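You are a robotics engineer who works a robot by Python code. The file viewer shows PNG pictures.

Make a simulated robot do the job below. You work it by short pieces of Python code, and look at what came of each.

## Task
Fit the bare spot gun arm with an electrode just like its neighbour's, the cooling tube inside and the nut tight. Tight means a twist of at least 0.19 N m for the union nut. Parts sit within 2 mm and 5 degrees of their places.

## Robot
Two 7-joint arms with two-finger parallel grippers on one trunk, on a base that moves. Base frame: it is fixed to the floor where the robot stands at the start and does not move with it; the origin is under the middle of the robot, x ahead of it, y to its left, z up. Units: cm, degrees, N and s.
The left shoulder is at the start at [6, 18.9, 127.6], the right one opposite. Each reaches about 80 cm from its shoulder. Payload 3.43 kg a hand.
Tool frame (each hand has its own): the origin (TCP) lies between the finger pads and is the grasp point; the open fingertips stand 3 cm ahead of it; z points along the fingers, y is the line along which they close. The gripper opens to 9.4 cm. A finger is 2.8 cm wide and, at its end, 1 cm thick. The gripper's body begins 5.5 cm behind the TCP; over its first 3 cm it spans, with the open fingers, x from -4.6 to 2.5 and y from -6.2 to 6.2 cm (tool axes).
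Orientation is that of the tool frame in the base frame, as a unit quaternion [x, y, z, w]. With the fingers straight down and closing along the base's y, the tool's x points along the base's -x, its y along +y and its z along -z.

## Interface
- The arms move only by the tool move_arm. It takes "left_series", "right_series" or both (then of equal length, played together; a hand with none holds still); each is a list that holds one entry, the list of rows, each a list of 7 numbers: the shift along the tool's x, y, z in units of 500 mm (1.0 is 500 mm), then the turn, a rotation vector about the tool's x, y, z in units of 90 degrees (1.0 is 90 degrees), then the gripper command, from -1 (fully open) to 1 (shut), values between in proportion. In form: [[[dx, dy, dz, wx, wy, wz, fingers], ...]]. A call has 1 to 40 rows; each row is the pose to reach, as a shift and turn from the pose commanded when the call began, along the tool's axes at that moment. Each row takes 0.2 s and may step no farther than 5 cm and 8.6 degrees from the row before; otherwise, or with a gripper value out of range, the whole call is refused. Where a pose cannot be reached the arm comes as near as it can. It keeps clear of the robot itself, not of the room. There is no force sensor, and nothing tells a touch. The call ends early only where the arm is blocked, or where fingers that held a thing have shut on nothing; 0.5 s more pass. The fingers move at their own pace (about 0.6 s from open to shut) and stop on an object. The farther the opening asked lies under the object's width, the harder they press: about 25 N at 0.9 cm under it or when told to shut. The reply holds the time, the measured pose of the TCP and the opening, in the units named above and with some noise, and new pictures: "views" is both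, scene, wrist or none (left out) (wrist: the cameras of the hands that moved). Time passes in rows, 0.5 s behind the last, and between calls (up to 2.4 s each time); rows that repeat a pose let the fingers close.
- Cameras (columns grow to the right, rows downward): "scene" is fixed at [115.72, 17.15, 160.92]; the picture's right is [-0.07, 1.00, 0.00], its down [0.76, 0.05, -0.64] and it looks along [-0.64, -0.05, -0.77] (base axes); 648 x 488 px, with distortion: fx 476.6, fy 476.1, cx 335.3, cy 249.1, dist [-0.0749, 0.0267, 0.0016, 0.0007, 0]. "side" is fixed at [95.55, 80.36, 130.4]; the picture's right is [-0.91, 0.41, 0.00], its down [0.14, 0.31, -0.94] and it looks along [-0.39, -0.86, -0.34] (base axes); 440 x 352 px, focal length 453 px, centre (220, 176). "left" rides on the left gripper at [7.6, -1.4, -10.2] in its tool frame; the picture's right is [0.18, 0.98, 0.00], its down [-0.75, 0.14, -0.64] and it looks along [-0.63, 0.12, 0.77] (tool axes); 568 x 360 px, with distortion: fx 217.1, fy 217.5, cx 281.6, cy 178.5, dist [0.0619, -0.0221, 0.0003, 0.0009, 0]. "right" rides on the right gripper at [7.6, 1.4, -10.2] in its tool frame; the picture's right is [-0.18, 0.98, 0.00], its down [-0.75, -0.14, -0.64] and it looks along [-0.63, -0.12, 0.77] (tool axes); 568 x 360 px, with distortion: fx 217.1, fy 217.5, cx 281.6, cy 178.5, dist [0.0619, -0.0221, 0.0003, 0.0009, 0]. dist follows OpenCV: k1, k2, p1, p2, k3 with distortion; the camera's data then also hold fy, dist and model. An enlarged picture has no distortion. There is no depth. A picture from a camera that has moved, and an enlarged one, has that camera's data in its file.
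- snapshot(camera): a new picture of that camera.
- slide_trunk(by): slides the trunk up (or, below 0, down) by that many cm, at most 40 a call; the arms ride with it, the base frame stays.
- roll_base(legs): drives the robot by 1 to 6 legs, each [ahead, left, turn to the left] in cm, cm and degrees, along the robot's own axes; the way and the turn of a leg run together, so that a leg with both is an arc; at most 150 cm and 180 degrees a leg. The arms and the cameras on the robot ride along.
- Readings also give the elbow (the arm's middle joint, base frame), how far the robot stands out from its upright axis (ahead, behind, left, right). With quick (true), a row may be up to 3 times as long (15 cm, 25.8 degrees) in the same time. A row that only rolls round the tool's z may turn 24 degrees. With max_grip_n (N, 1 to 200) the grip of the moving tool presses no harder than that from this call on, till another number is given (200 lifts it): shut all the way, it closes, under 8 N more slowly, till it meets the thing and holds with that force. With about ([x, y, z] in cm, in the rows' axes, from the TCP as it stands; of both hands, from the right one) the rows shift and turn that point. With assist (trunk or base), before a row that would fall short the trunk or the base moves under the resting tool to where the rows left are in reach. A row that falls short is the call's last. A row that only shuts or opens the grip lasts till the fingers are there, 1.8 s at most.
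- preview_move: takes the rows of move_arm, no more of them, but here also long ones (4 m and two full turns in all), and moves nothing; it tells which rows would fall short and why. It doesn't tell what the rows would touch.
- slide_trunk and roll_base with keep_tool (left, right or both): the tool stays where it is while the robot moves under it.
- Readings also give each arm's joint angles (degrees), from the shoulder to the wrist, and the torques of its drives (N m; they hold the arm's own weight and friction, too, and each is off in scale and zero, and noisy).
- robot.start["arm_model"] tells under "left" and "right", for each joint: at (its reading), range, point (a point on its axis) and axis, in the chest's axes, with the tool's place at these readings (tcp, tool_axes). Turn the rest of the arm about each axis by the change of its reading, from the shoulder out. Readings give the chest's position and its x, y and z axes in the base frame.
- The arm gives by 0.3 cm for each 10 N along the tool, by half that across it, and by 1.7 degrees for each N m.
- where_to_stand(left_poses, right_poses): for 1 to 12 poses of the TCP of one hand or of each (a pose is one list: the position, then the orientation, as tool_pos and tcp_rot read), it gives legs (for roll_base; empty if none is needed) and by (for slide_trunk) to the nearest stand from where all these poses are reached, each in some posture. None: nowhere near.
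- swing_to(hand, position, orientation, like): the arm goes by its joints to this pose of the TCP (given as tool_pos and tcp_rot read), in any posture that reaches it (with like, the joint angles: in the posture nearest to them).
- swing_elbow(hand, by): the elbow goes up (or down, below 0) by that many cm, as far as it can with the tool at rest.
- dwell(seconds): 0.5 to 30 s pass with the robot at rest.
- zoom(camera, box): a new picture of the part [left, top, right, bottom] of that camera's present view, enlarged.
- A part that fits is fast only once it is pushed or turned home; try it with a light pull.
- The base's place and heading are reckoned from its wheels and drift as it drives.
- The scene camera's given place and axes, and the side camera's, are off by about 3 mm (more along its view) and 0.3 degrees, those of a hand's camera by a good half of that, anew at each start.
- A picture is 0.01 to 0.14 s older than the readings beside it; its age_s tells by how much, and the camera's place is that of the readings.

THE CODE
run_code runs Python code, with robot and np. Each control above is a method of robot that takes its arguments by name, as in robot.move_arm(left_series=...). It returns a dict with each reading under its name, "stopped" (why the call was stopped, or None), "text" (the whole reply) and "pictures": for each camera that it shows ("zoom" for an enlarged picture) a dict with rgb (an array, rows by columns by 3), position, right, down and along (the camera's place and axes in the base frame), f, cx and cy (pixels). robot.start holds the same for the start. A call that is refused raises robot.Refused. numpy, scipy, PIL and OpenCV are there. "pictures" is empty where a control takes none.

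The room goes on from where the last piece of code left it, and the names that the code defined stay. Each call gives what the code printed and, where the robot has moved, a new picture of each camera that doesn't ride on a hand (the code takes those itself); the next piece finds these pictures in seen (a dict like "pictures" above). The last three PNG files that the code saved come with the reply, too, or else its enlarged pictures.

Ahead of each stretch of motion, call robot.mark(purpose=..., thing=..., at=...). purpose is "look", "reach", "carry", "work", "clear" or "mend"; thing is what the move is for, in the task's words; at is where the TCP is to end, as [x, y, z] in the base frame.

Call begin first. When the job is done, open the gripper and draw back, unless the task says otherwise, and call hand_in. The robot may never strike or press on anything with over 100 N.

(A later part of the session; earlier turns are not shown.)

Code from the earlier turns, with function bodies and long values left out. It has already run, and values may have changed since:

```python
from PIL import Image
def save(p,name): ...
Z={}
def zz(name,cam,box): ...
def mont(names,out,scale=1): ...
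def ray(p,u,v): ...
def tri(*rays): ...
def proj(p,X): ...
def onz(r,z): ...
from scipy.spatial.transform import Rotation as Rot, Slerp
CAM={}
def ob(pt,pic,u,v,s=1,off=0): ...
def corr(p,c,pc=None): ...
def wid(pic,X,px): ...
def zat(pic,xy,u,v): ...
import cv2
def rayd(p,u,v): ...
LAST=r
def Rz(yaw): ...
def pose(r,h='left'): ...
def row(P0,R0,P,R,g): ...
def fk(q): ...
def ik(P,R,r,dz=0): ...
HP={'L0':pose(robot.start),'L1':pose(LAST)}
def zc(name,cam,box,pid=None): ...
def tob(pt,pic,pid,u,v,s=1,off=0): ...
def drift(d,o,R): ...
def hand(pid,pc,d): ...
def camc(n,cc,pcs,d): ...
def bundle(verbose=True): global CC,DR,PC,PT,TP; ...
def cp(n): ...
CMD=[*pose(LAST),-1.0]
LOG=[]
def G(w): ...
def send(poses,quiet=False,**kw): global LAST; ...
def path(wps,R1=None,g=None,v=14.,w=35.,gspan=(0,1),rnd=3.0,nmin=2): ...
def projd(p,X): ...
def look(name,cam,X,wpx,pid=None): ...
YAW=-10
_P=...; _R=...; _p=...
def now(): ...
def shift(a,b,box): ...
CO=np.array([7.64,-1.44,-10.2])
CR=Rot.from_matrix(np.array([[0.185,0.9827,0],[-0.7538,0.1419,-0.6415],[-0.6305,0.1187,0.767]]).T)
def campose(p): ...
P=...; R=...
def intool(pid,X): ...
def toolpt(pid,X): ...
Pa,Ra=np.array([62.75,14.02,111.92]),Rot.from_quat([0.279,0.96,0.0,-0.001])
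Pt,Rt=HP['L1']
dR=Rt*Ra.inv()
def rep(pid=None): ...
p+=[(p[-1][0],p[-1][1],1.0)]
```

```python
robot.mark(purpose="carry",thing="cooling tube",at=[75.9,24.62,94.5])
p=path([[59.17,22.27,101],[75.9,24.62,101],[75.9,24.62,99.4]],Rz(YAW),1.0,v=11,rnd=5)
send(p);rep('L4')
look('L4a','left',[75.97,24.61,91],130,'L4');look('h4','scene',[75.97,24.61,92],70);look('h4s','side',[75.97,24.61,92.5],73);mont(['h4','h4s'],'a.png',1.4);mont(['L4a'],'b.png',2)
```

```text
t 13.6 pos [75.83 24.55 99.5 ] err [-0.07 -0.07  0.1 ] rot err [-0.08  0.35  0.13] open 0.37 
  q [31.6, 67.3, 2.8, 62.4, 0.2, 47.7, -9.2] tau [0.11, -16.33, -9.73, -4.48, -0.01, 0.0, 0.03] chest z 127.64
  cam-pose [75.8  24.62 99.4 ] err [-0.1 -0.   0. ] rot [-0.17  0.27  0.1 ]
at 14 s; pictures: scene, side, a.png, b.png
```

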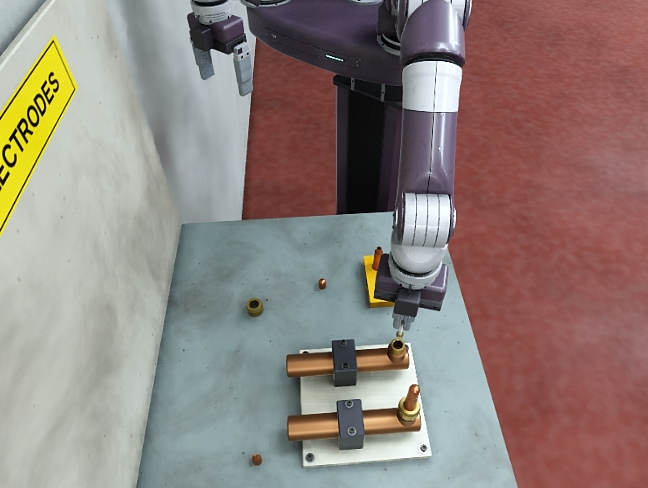

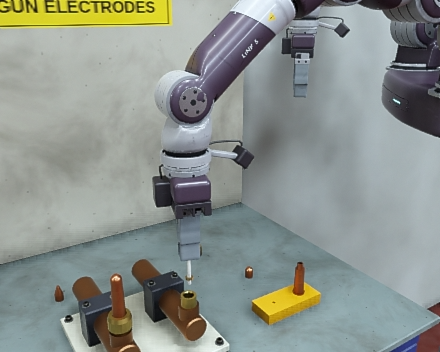

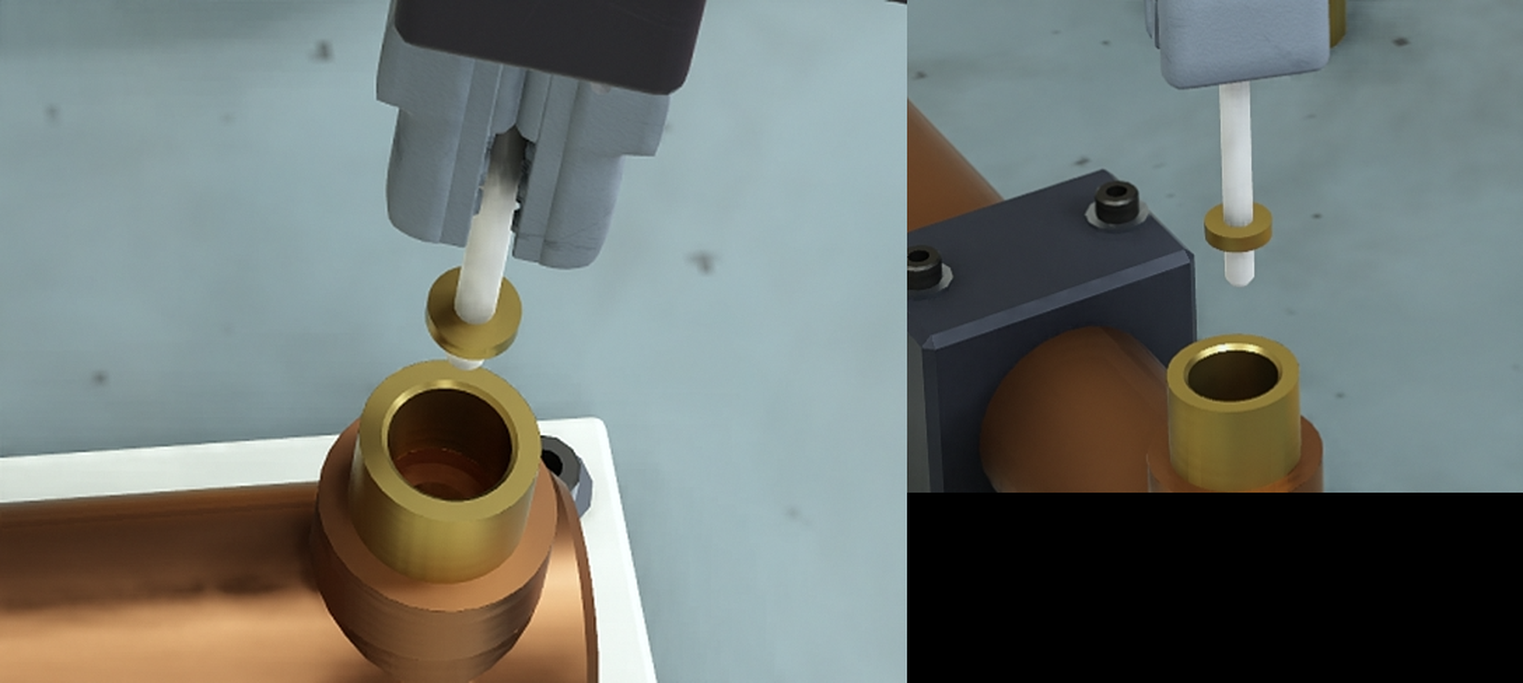

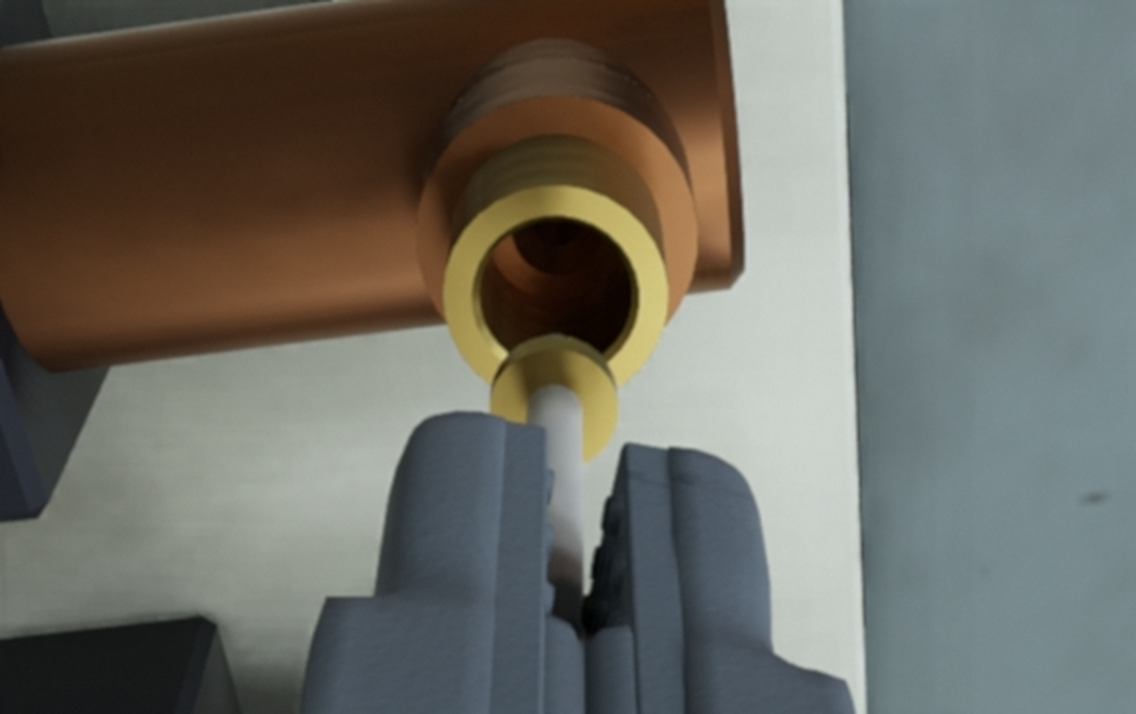

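```python
ob('sock','L4a',556,293,2)
bundle(False)
def rr(pic,u,v,s=1,off=0): return ray(cp(pic),(u+.5)/s-.5-off,(v+.5)/s-.5)
print(PT['sock'],PC['L4'])
print('sock',tri(rr('h4',450,440,1.4),rr('h4s',1233,372.5,1.4,648),rr('L4a',556,293,2)))
print('collar top',tri(rr('h4',475,304,1.4),rr('h4s',1238,218.5,1.4,648),rr('L4a',555,409,2)))
print('tip',tri(rr('h4',466.5,359,1.4),rr('h4s',1240,281,1.4,648)))
def overlay(pic,circles,out=None,s=2,gam=1):
    im=(255*(Z[pic]['rgb']/255.)**gam).astype(np.uint8);im=cv2.resize(im,None,fx=s,fy=s,interpolation=cv2.INTER_CUBIC);p=cp(pic);a=np.linspace(0,2*np.pi,40)
    for c,r_ in circles:
        X=np.array(c)+r_*np.c_[np.cos(a),np.sin(a),0*a]
        for u,v in (proj(p,X)+.5)*s-.5: cv2.circle(im,(int(u*16),int(v*16)),14,(0,255,0),-1,cv2.LINE_AA,4)
    if out:Image.fromarray(im).save(out)
    return im
S=PT['sock'].copy()
cs=[(S,1.2),(S-[0,0,2.1],.82),(S-[0,0,2.1],.52),(S-[0,0,1.8],1.6)]
overlay('L4a',cs,'a.png',gam=.5);overlay('h4',cs,'b.png')
```

```text
[75.95907076 24.5785143  89.92038524] [ 0.01341321  0.01766784  0.00514083  0.02581684 -0.01990474  0.00051898]
sock (array([75.96, 24.58, 89.91]), array([0.01, 0.01, 0.01]))
collar top (array([75.79, 24.59, 93.11]), array([0.02, 0.02, 0.02]))
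tip (array([75.8 , 24.62, 91.8 ]), array([0.01, 0.01]))
at 14 s; pictures: a.png, b.png
```

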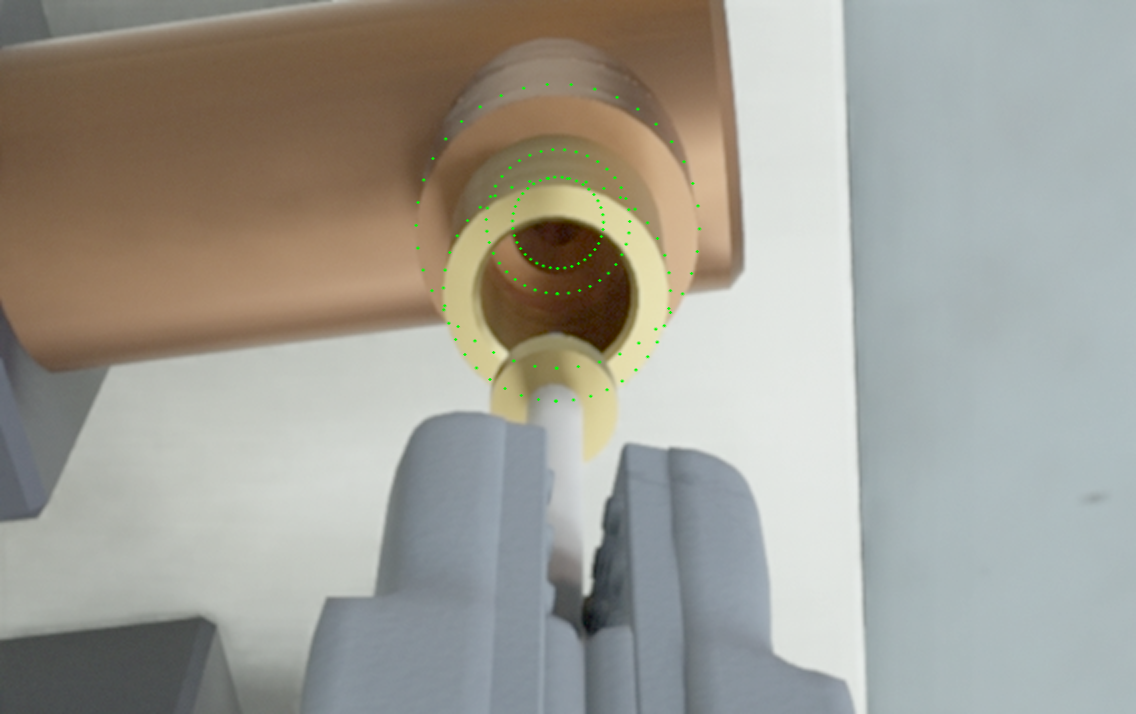

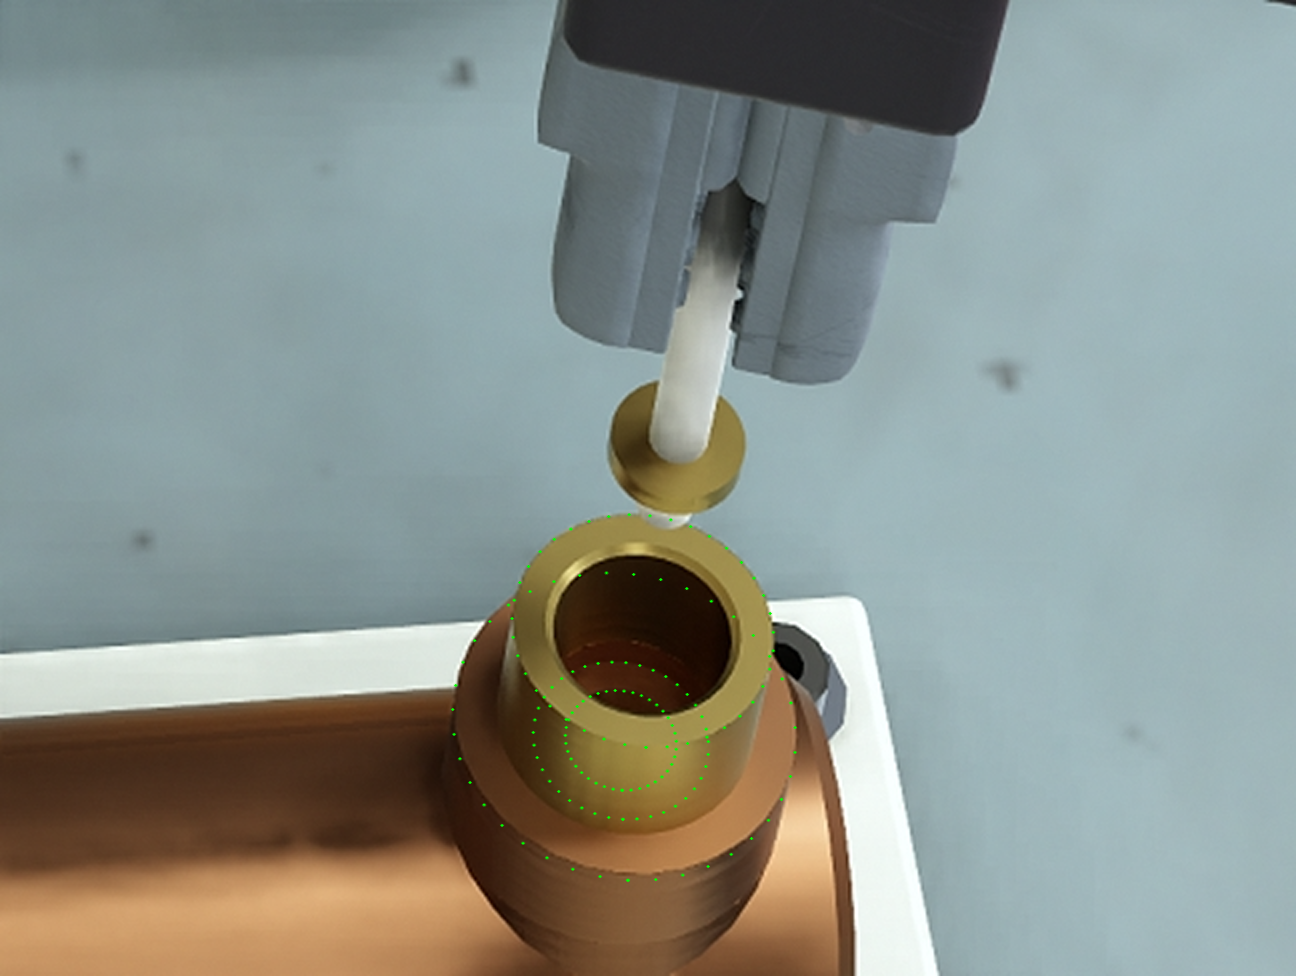

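```python
robot.mark(purpose="carry",thing="cooling tube",at=[75.97,24.6,94.4])
send(path([[76.07,24.6,98],[76.07,24.6,94.4]],v=3.5,rnd=.5));rep('L5')
look('L5a','left',[75.97,24.61,91],130,'L5');look('h5','scene',[75.97,24.61,92],70);look('h5s','side',[75.97,24.61,92.5],73);mont(['h5','h5s','L5a'],'a.png')
```

```text
t 15.5 pos [75.9  24.57 94.65] err [-0.17 -0.03  0.25] rot err [0.02 0.23 0.13] open 0.37 
  q [31.6, 74.5, 3.3, 57.0, 0.1, 45.3, -9.2] tau [0.61, -16.31, -9.78, -4.68, -0.16, -0.41, 0.05] chest z 127.64
  cam-pose [75.91 24.72 94.55] err [-0.16  0.12  0.15] rot [-0.03  0.14  0.07]
at 16 s; pictures: scene, side, a.png
```

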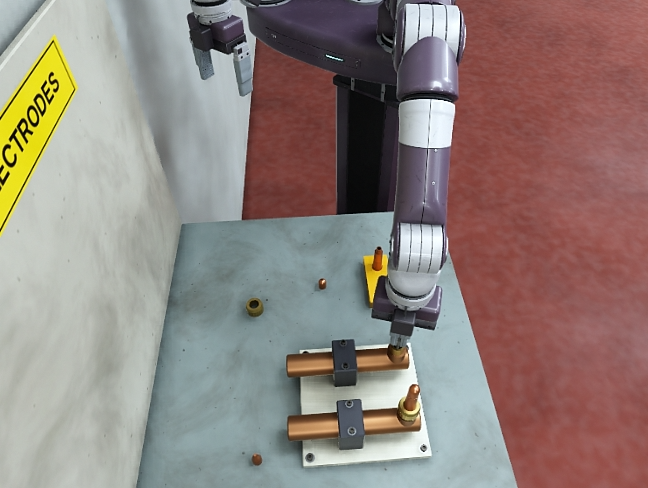

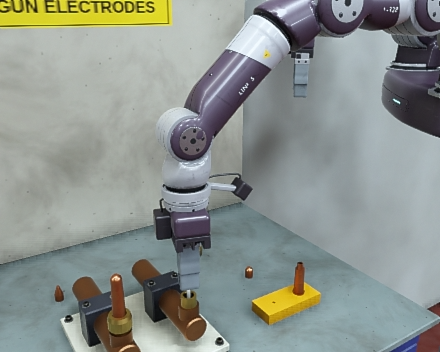

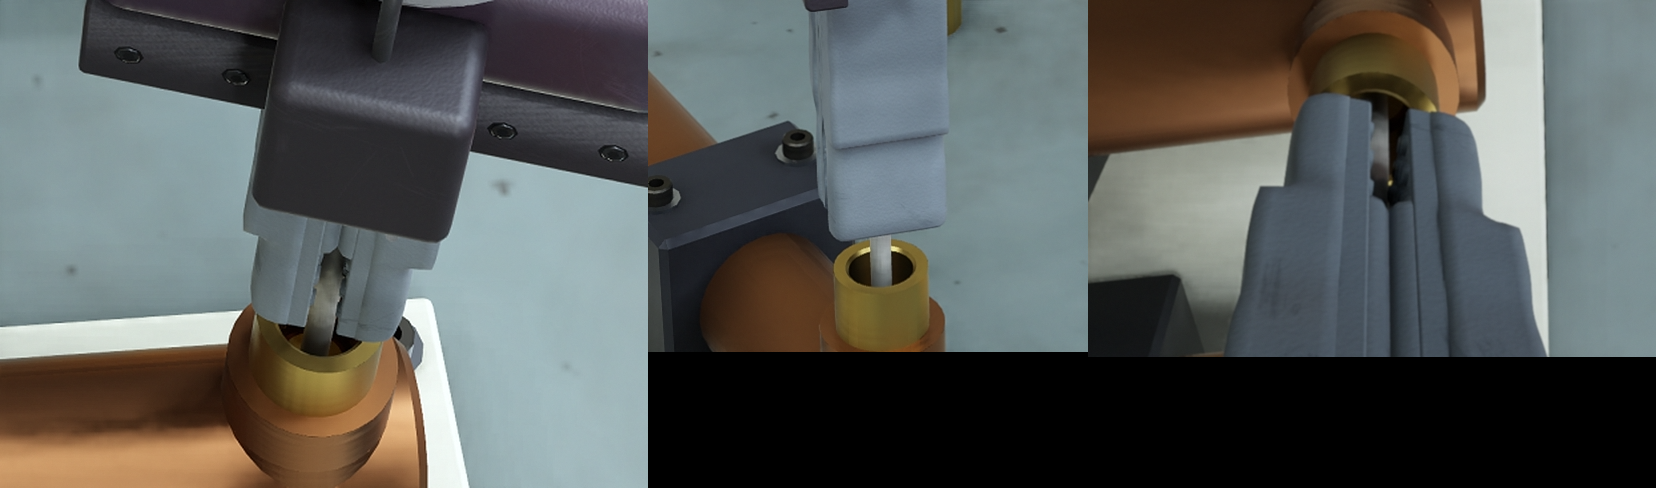

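```python
def wrench(r,r0):
    q=r['left_joint angles'];p,M,ax,pt=fk(q);C=np.array(r['chest axes']).T
    J=np.array([np.r_[np.cross(a,(p-o)/100),a] for a,o in zip(ax,pt)])
    dt=np.array(r['left_joint torques'])-np.array(r0['left_joint torques'])
    W=1/np.array([.1,.1,.1,.1,.03,.03,.03])
    w=-np.linalg.lstsq(J*W[:,None],dt*W,rcond=None)[0]
    print('  F on hand',(C@w[:3]).round(1),'M',(C@w[3:]).round(2));return np.r_[C@w[:3],C@w[3:]]
FREE=LOG[-2][4];wrench(LAST,FREE);B5=LAST
robot.mark(purpose="work",thing="cooling tube",at=[75.97,24.6,94.3])
p=path([[76.05,24.6,93.9]],v=1,nmin=3)
send(p);rep('L6');wrench(LAST,FREE)
look('h6','scene',[75.97,24.61,92],70);look('h6s','side',[75.97,24.61,92.5],73);mont(['h6','h6s'],'a.png',1.4)
print(shift('h5s','h6s',[175,90,310,238]))
```

```text
F on hand [ 0.4 -0.9  0.7] M [-0.04  0.49 -0.02]
t 16.3 pos [75.91 24.55 94.65] err [-0.14 -0.05  0.75] rot err [-0.1   0.12  0.24] open 0.37 
  q [31.5, 75.1, 3.0, 56.3, 0.0, 45.7, -8.9] tau [-0.74, -12.26, -7.04, -3.13, 0.28, -0.84, -0.02] chest z 127.58
  cam-pose [75.8  24.52 94.53] err [-0.25 -0.08  0.63] rot [0.06 0.17 0.01]
  F on hand [1.4 1.5 8.8] M [0.16 1.12 0.05]
(array([-0.584711  , -0.36443517], dtype=float32), 0.9628447009324265)
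at 16 s; pictures: scene, side, a.png
```

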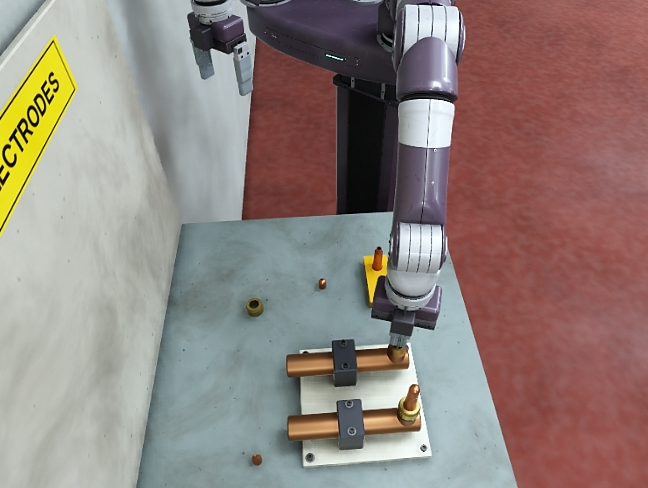

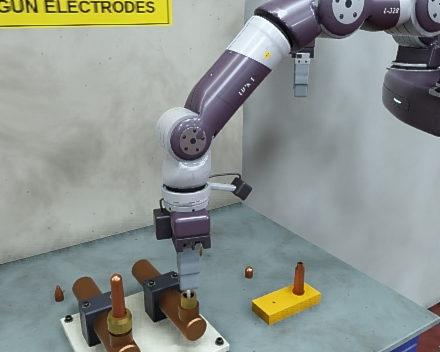

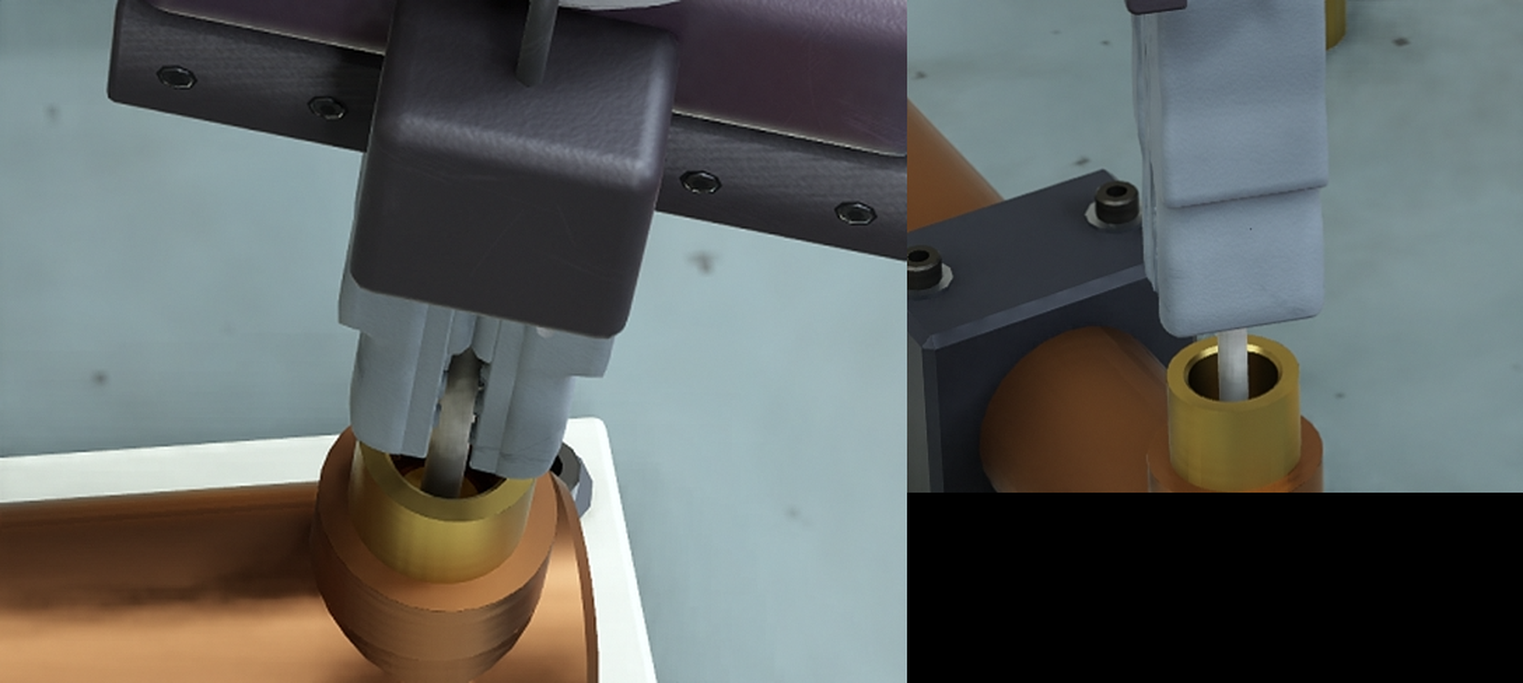

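```python
zc('s6','scene',[385,335,412,355]);CAM['sockin']=('scene',None)
A=overlay('sockin',[(S,1.2),(S-[0,0,2.0],.82),(S-[0,0,2.0],.52)],s=2,gam=.6)[250:700,380:880]
B=overlay('s6',[(S,1.2),(S-[0,0,1.7],.6)],s=2,gam=.5)[250:700,380:880]
C_=overlay('s6',[],s=2,gam=.5)[250:700,380:880]
Image.fromarray(np.concatenate([A,B,C_],1)).save('a.png')
# finger drop between hover and now, from the side camera
def match(a,b,box):
    l,t,r_,b_=box;T=Z[a]['rgb'][t:b_,l:r_];m=cv2.matchTemplate(Z[b]['rgb'],T,cv2.TM_CCOEFF_NORMED);y,x=np.unravel_index(m.argmax(),m.shape)
    sub=lambda a,b,c:(a-c)/(2*(a-2*b+c))
    try: return x+sub(*m[y,x-1:x+2])-l,y+sub(*m[y-1:y+2,x])-t,m.max()
    except Exception: return x-l,y-t,m.max()
print(zat('h4s',[76.1,26],(1250/1.4-648),81/1.4),zat('h6s',[76.1,26],(1250/1.4-648),327/1.4))
```

```text
[76.0173705  26.03077831 96.68389775] [76.13247721 25.98798144 91.76678041]
at 16 s; pictures: a.png
```

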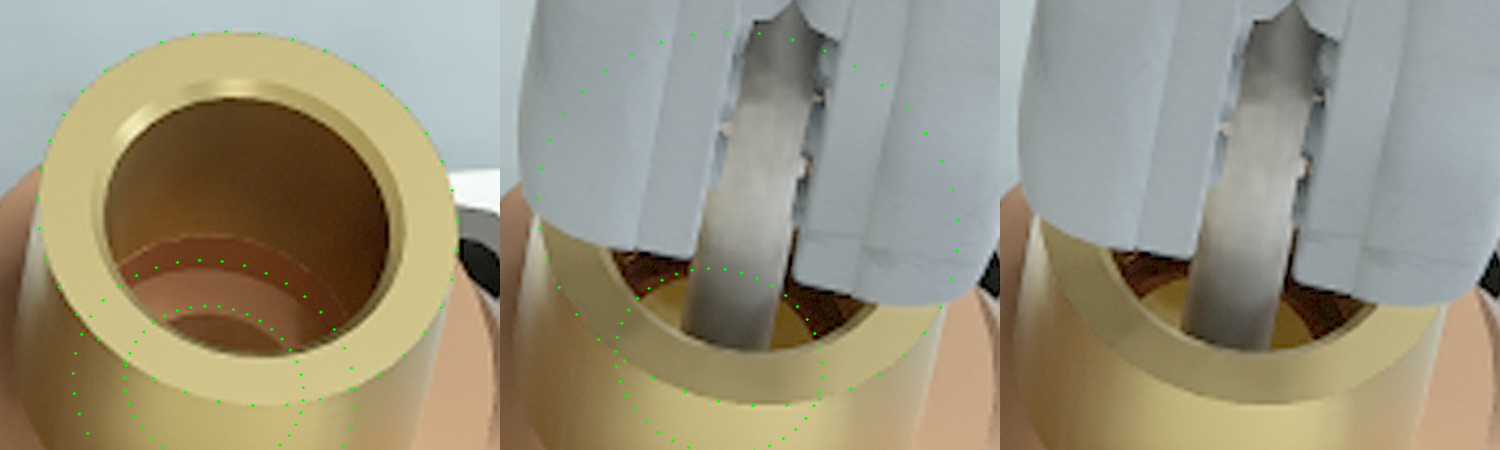

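```python
robot.mark(purpose="work",thing="cooling tube",at=[75.97,24.6,95.1])
p=path([[76.02,24.6,95.15]],v=1.2,nmin=3)
send(p,max_grip_n=2);rep('L7');wrench(LAST,FREE)
zc('s7','scene',[385,335,412,355]);look('h7s','side',[75.97,24.61,92.5],73)
print(match('h6s','h7s',[175,120,310,238]))
B=overlay('s7',[(S,1.2),(S-[0,0,1.7],.6)],s=2,gam=.5)[250:700,380:880]
Image.fromarray(np.concatenate([C_,B],1)).save('a.png');mont(['h6s','h7s'],'b.png',1.5)
```

```text
t 17.7 pos [75.97 24.45 95.29] err [-0.05 -0.15  0.14] rot err [-0.1   0.12  0.24] open 0.49 
  q [31.4, 73.2, 3.5, 57.9, 0.0, 45.4, -8.8] tau [-0.19, -16.52, -9.84, -4.11, 0.02, 0.14, 0.03] chest z 127.64
  cam-pose [75.91 24.6  95.19] err [-0.11 -0.    0.04] rot [0.01 0.16 0.19]
  F on hand [ 2.4  0.5 -1.3] M [-0.07  0.36 -0.  ]
(np.float64(-1.2334014475345612), np.float64(-24.665227830410004), np.float32(0.96089834))
at 18 s; pictures: scene, side, a.png, b.png
```

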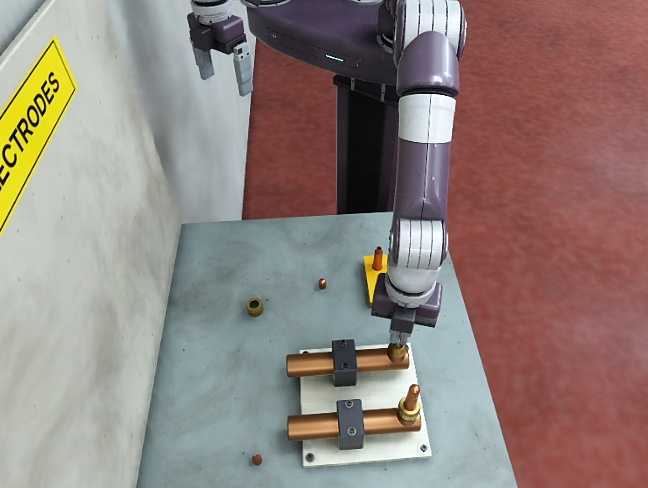

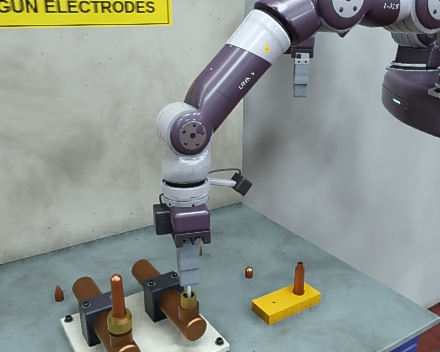

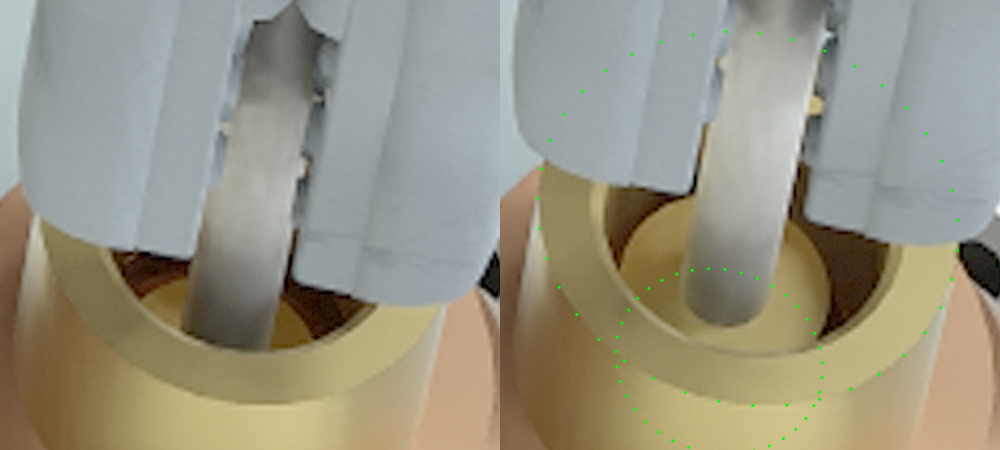

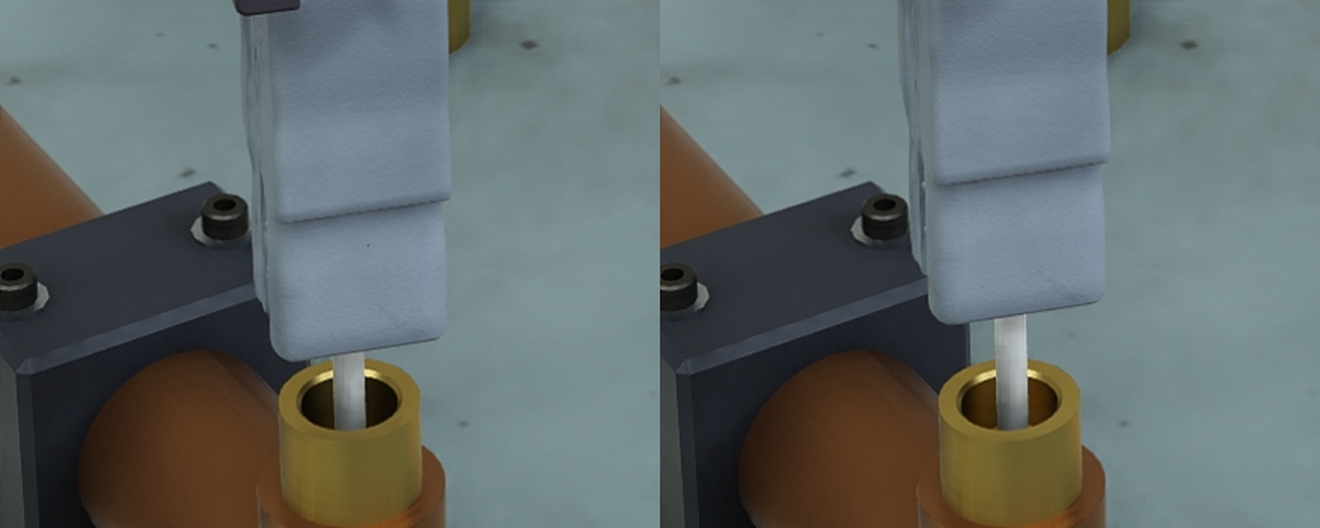

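```python
robot.mark(purpose="work",thing="cooling tube",at=[75.97,24.6,94.3])
send(path([[76.02,24.6,96.0]],v=2,nmin=2),max_grip_n=200);FREE=LAST
p=path([[76.02,24.6,93.25]],v=2);p+=[p[-1]]
send(p);rep();wrench(LAST,FREE)
zc('s8','scene',[385,335,412,355]);look('h8s','side',[75.97,24.61,92.5],73)
print(match('h6s','h8s',[175,120,310,238]))
B=overlay('s8',[(S,1.2),(S-[0,0,1.7],.6)],s=2,gam=.5)[250:700,380:880]
Image.fromarray(np.concatenate([C_,B],1)).save('a.png');mont(['h6s','h8s'],'b.png',1.5)
```

```text
t 18.6 pos [76.01 24.57 96.09] err [-0.01 -0.03  0.09] rot err [0.03 0.34 0.13] open 0.42 
  q [31.4, 71.9, 3.5, 58.8, 0.0, 45.9, -8.8] tau [0.21, -16.47, -9.94, -4.34, 0.02, 0.12, 0.02] chest z 127.64
t 20.3 pos [76.05 24.56 94.4 ] err [ 0.03 -0.04  1.15] rot err [ 0.11 -0.01  0.24] open 0.45 
  q [31.5, 75.8, 3.0, 55.3, -0.1, 45.9, -8.8] tau [-0.61, -7.65, -2.37, -0.19, 0.18, -0.45, 0.02] chest z 127.6
  cam-pose [76.01 24.52 94.43] err [-0.01 -0.08  1.18] rot [ 0.14 -0.09  0.21]
  F on hand [10.3  1.4 15.6] M [-0.05  2.69  0.  ]
(np.float64(-3.0645141303539276), np.float64(5.736436158418655), np.float32(0.9705119))
at 20 s; pictures: scene, side, a.png, b.png
```

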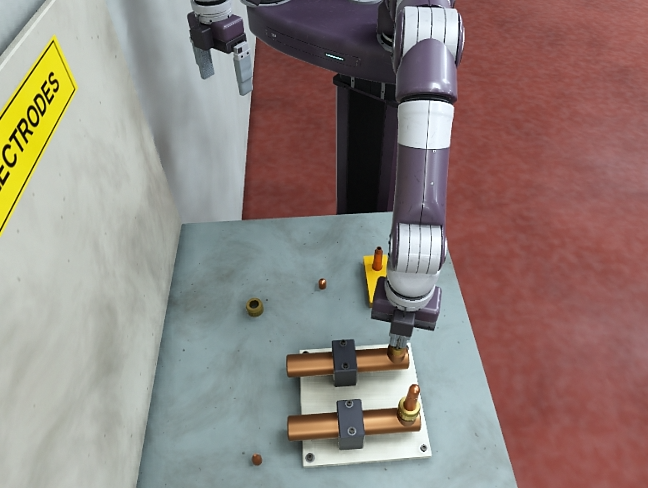

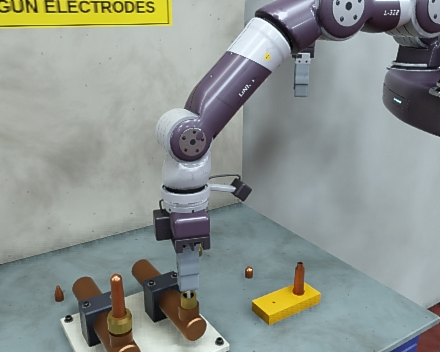

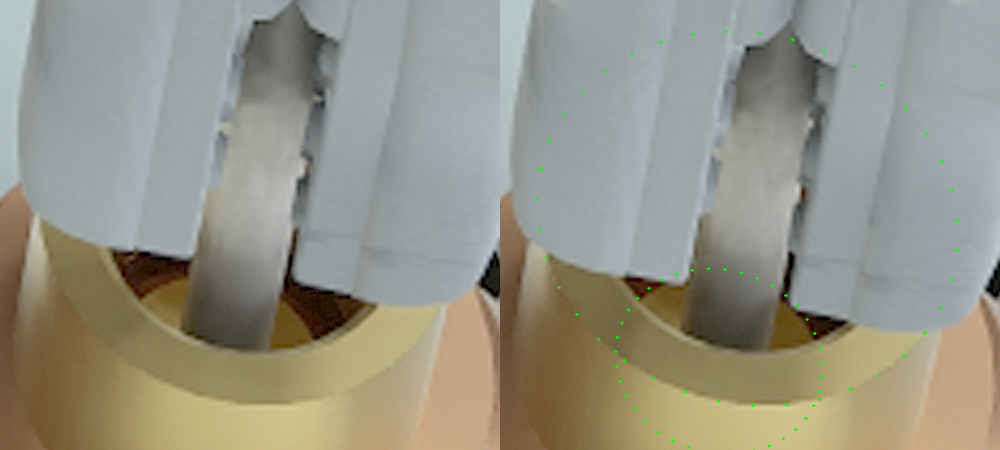

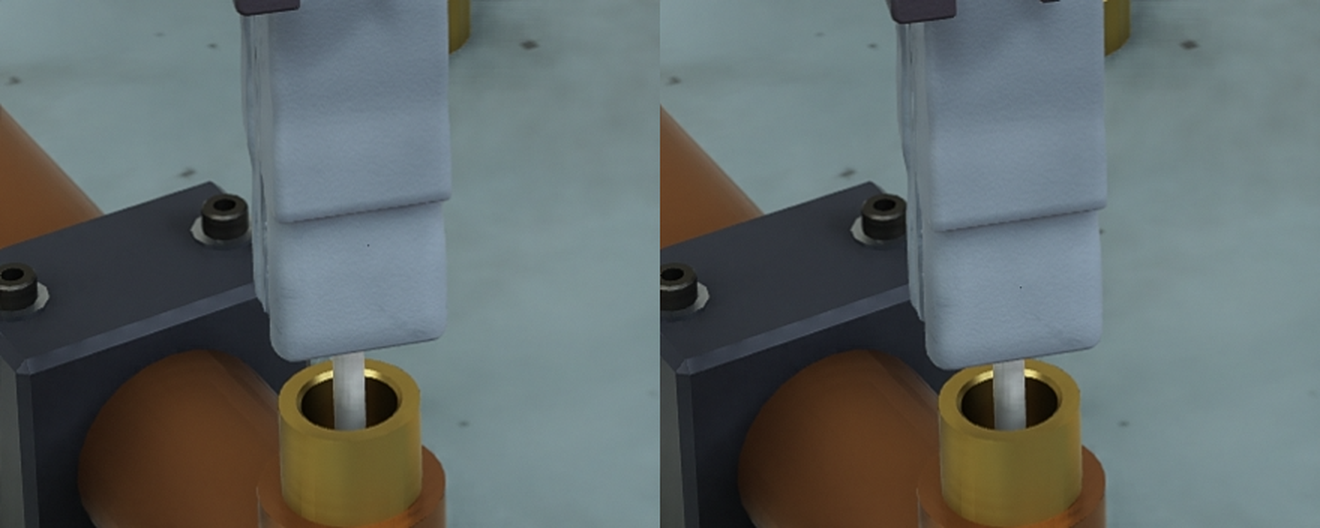

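```python
robot.mark(purpose="work",thing="cooling tube",at=[75.97,24.6,94.8])
send(path([[76.02,24.6,94.3]],v=3,nmin=2))
send(path([[76.02,24.6,94.75]],v=1,nmin=3),max_grip_n=2);rep();wrench(LAST,FREE)
zc('s9','scene',[385,335,412,355]);look('h9s','side',[75.97,24.61,92.5],73)
print(match('h8s','h9s',[175,120,310,238]))
B=overlay('s9',[(S,1.2),(S-[0,0,1.7],.6)],s=2,gam=.5)[250:700,380:880]
Image.fromarray(np.concatenate([C_,B],1)).save('a.png')
```

```text
t 21.6 pos [76.04 24.57 94.4 ] err [ 0.02 -0.03  0.1 ] rot err [-0.01 -0.11  0.24] open 0.42 
  q [31.5, 74.4, 3.7, 56.9, 0.0, 44.8, -8.9] tau [0.2, -15.23, -8.0, -2.95, 0.02, 0.94, -0.01] chest z 127.56
t 22.6 pos [75.89 24.63 94.61] err [-0.13  0.03 -0.14] rot err [-0.   -0.    0.24] open 0.49 
  q [31.5, 73.2, 4.2, 58.1, 0.0, 44.3, -8.8] tau [0.0, -17.92, -10.88, -4.66, 0.07, 0.27, 0.04] chest z 127.56
  cam-pose [75.86 24.63 94.69] err [-0.16  0.03 -0.06] rot [ 0.04 -0.05  0.17]
  F on hand [ 1.3  0.4 -3.4] M [-0.04  0.12 -0.02]
(np.float64(10.01176882442087), np.float64(-10.34766086935997), np.float32(0.9740311))
at 23 s; pictures: scene, side, a.png
```

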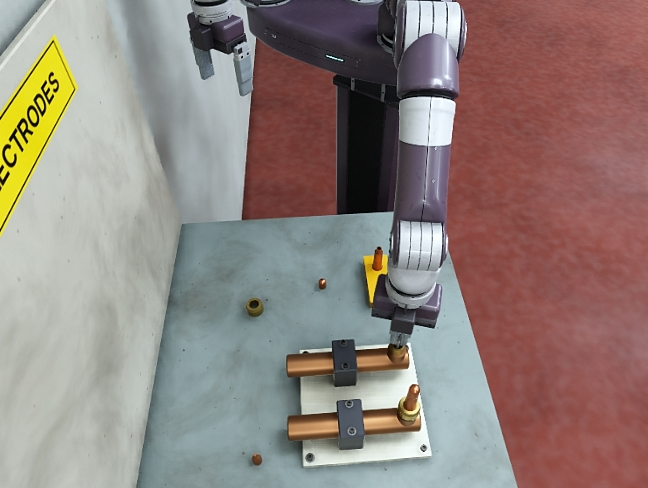

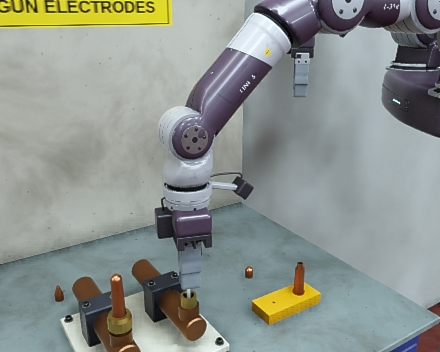

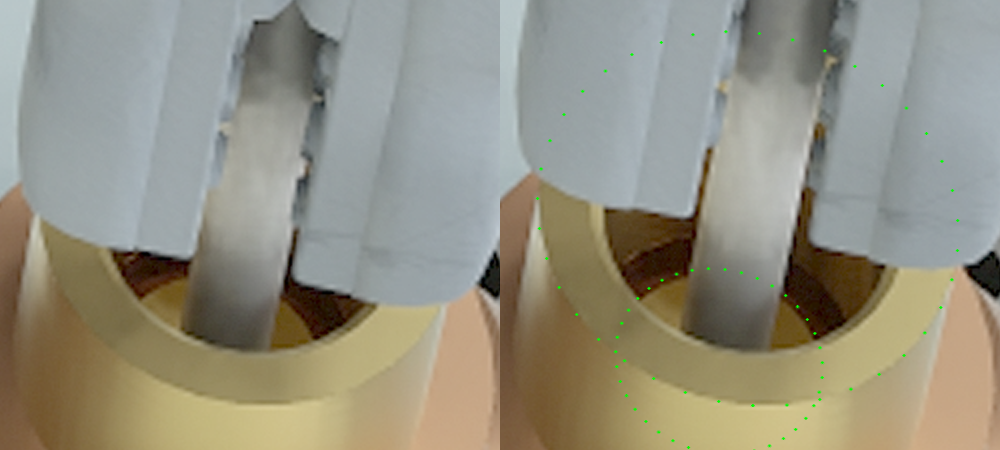

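```python
print(PT['shank'],PT['nut'],PT['cap'])
robot.mark(purpose="clear",thing="cooling tube",at=[76.0,24.6,100])
send([(CMD[0],CMD[1],G(3.0))],quiet=True)
K=PT['shank']+[0.06,0,0]
robot.mark(purpose="reach",thing="electrode shank",at=[float(K[0]),float(K[1]),86.6])
send(path([[76.02,24.6,101.5],[K[0],K[1],97],[K[0],K[1],86.55]],Rz(YAW),G(4.0),v=11,gspan=(0,.3),rnd=3.3),max_grip_n=200);rep('L10')
look('h10','scene',[53.4,21.5,88],80);look('h10s','side',[53.4,21.5,85],73);look('L10a','left',[53.4,21.5,84],200,'L10');mont(['h10','h10s','L10a'],'a.png')
look('t10','scene',[75.97,24.61,92],70);look('t10s','side',[75.97,24.61,92.5],73);mont(['t10','t10s'],'b.png',1.4)
```

```text
[53.42377353 21.50295873 88.1139917 ] [64.29006375 -2.85412941 82.1417945 ] [57.65082579 10.23677108 81.46746878]
t 27.9 pos [53.39 21.44 86.75] err [-0.09 -0.06  0.2 ] rot err [-0.11  0.01  0.24] open 4.0 
  q [25.0, 56.5, 28.0, 99.8, -0.9, -4.3, -1.5] tau [0.13, -11.99, -5.99, -0.39, -0.04, 0.12, 0.05] chest z 127.78
  cam-pose [53.31 21.46 86.69] err [-0.17 -0.05  0.14] rot [-0.08 -0.03  0.21]
at 28 s; pictures: scene, side, a.png, b.png
```

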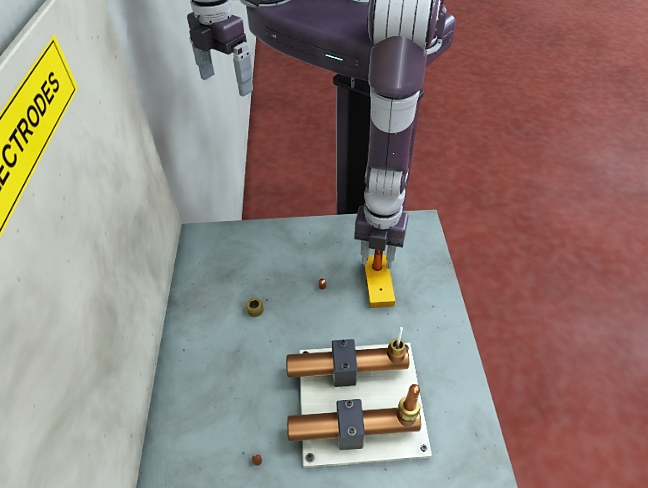

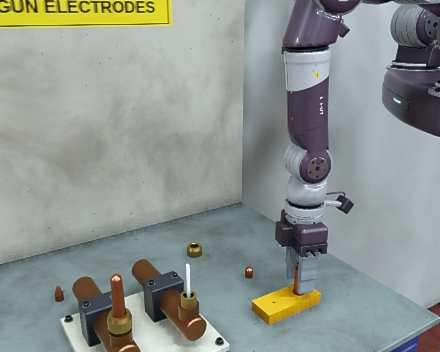

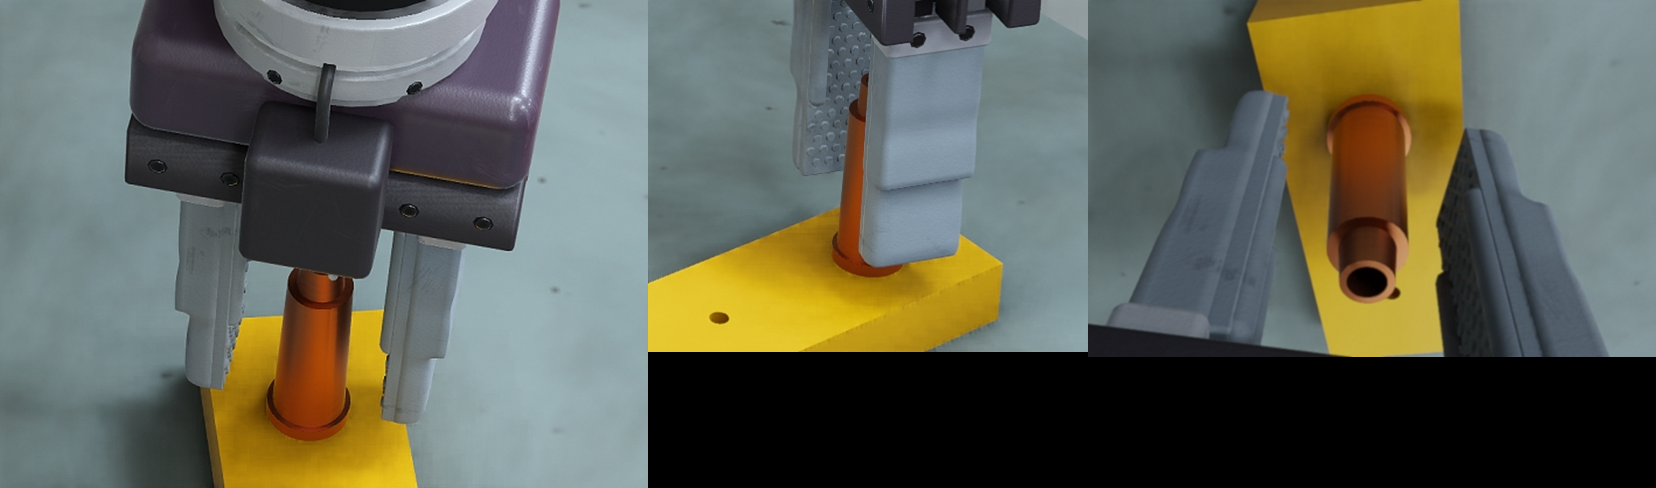

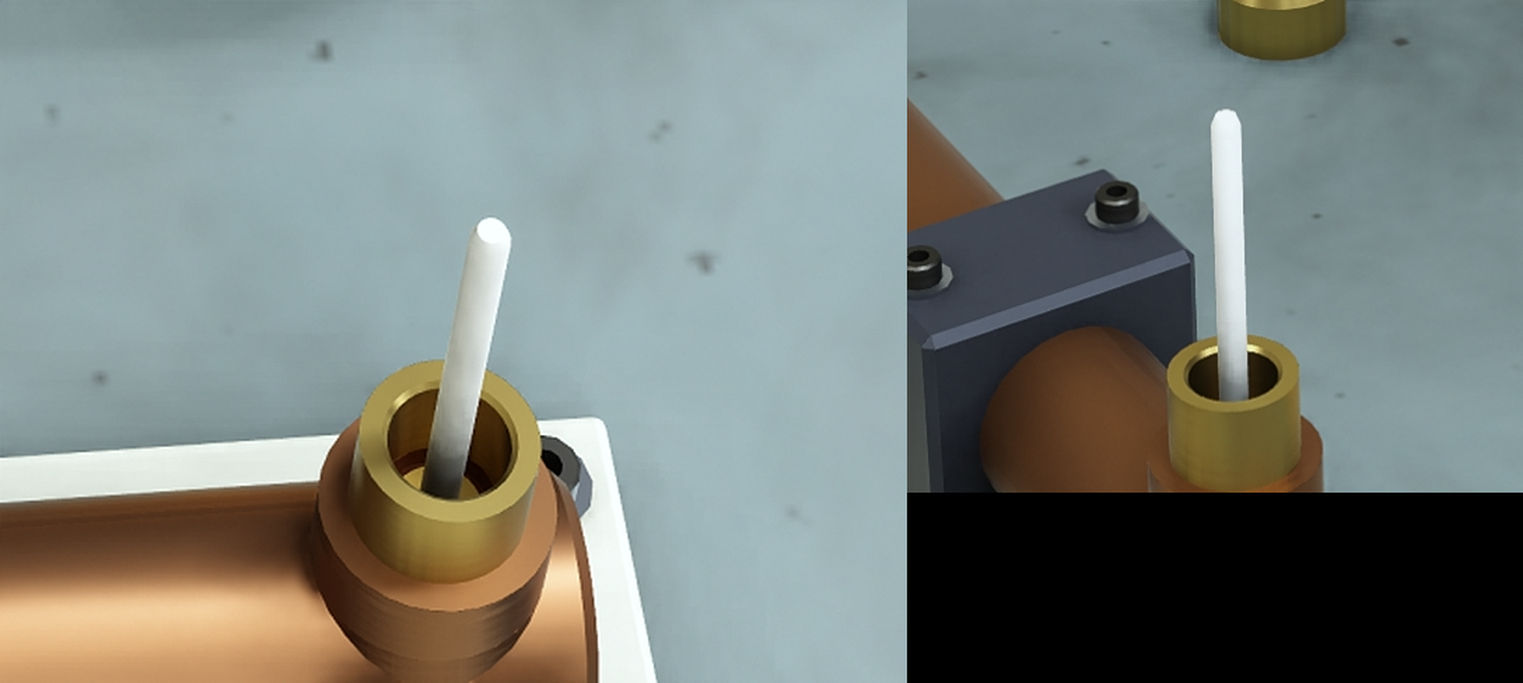

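```python
TT=tri(rr('t10',490.5,231,1.4),rr('t10s',1226,115,1.4,648));print('tube top',TT)
tob('f1','h10','L10',157,166);tob('f2','h10','L10',230.5,179.5);tob('f3','h10','L10',408,210.5);tob('f4','h10','L10',482.5,223.5)
ob('shank','L10a',1367,281.5,1,1088)
bundle(False);print(PC['L10'].round(2),intool('L10',PT['shank']),intool('L10',PT['shank']-[0,0,6]),PT['sock'])
```

```text
tube top (array([75.95, 24.57, 95.21]), array([0., 0.]))
[ 0.01  0.01  0.01  0.01  0.   -0.03] [-0.09106247  0.03753676 -1.39054881] [-0.0864779   0.0446008   4.60944528] [75.96459443 24.59708428 89.90935881]
at 28 s; pictures: none, as the robot has not moved
```

```python
TT=tri(rr('t10',490.5,231,1.4),rr('t10s',1226,115,1.4,648))[0];S=PT['sock'].copy();print(TT,S)
robot.mark(purpose="reach",thing="electrode shank",at=[53.42,21.5,86.6])
p=path([CMD[0]+[0.05,0.02,0]],g=G(2.3),nmin=2);p+=[(p[-1][0],p[-1][1],1.0)]
r=send(p);rep('L11')
assert 1.4<r['left_opening']<2.0
robot.mark(purpose="carry",thing="electrode shank",at=[75.96,24.6,94.6])
send(path([[CMD[0][0],CMD[0][1],97],[64,23,103.6],[76.02,24.6,103.6],[76.02,24.6,102.4]],v=10,rnd=5));rep('L12');FREE=LAST
look('L12a','left',[75.97,24.61,95],130,'L12');look('h12','scene',[75.97,24.61,96],70);look('h12s','side',[75.97,24.61,96],73);mont(['h12','h12s'],'a.png',1.4);mont(['L12a'],'b.png',2)
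```

```text
[75.95 24.59 95.21] [75.96459443 24.59708428 89.90935881]
t 29.2 pos [53.46 21.41 86.71] err [-0.07 -0.11  0.16] rot err [-0.2   0.36  0.13] open 1.77 
  q [25.1, 56.6, 27.8, 99.6, -1.3, -3.9, -1.2] tau [0.06, -12.51, -5.92, -0.58, 0.04, 0.1, 0.0] chest z 127.78
  cam-pose [53.3  21.53 86.61] err [-0.23  0.01  0.06] rot [-0.16  0.23  0.08]
t 33.3 pos [ 76.14  24.48 102.38] err [ 0.12 -0.12 -0.02] rot err [-0.2   0.36  0.13] open 1.77 
  q [31.5, 64.6, 1.3, 64.0, 0.1, 50.1, -8.9] tau [0.11, -17.57, -10.1, -4.26, -0.01, 0.04, 0.02] chest z 127.66
  cam-pose [ 75.96  24.57 102.43] err [-0.06 -0.03  0.03] rot [-0.12  0.17  0.17]
at 33 s; pictures: scene, side, a.png, b.png
```

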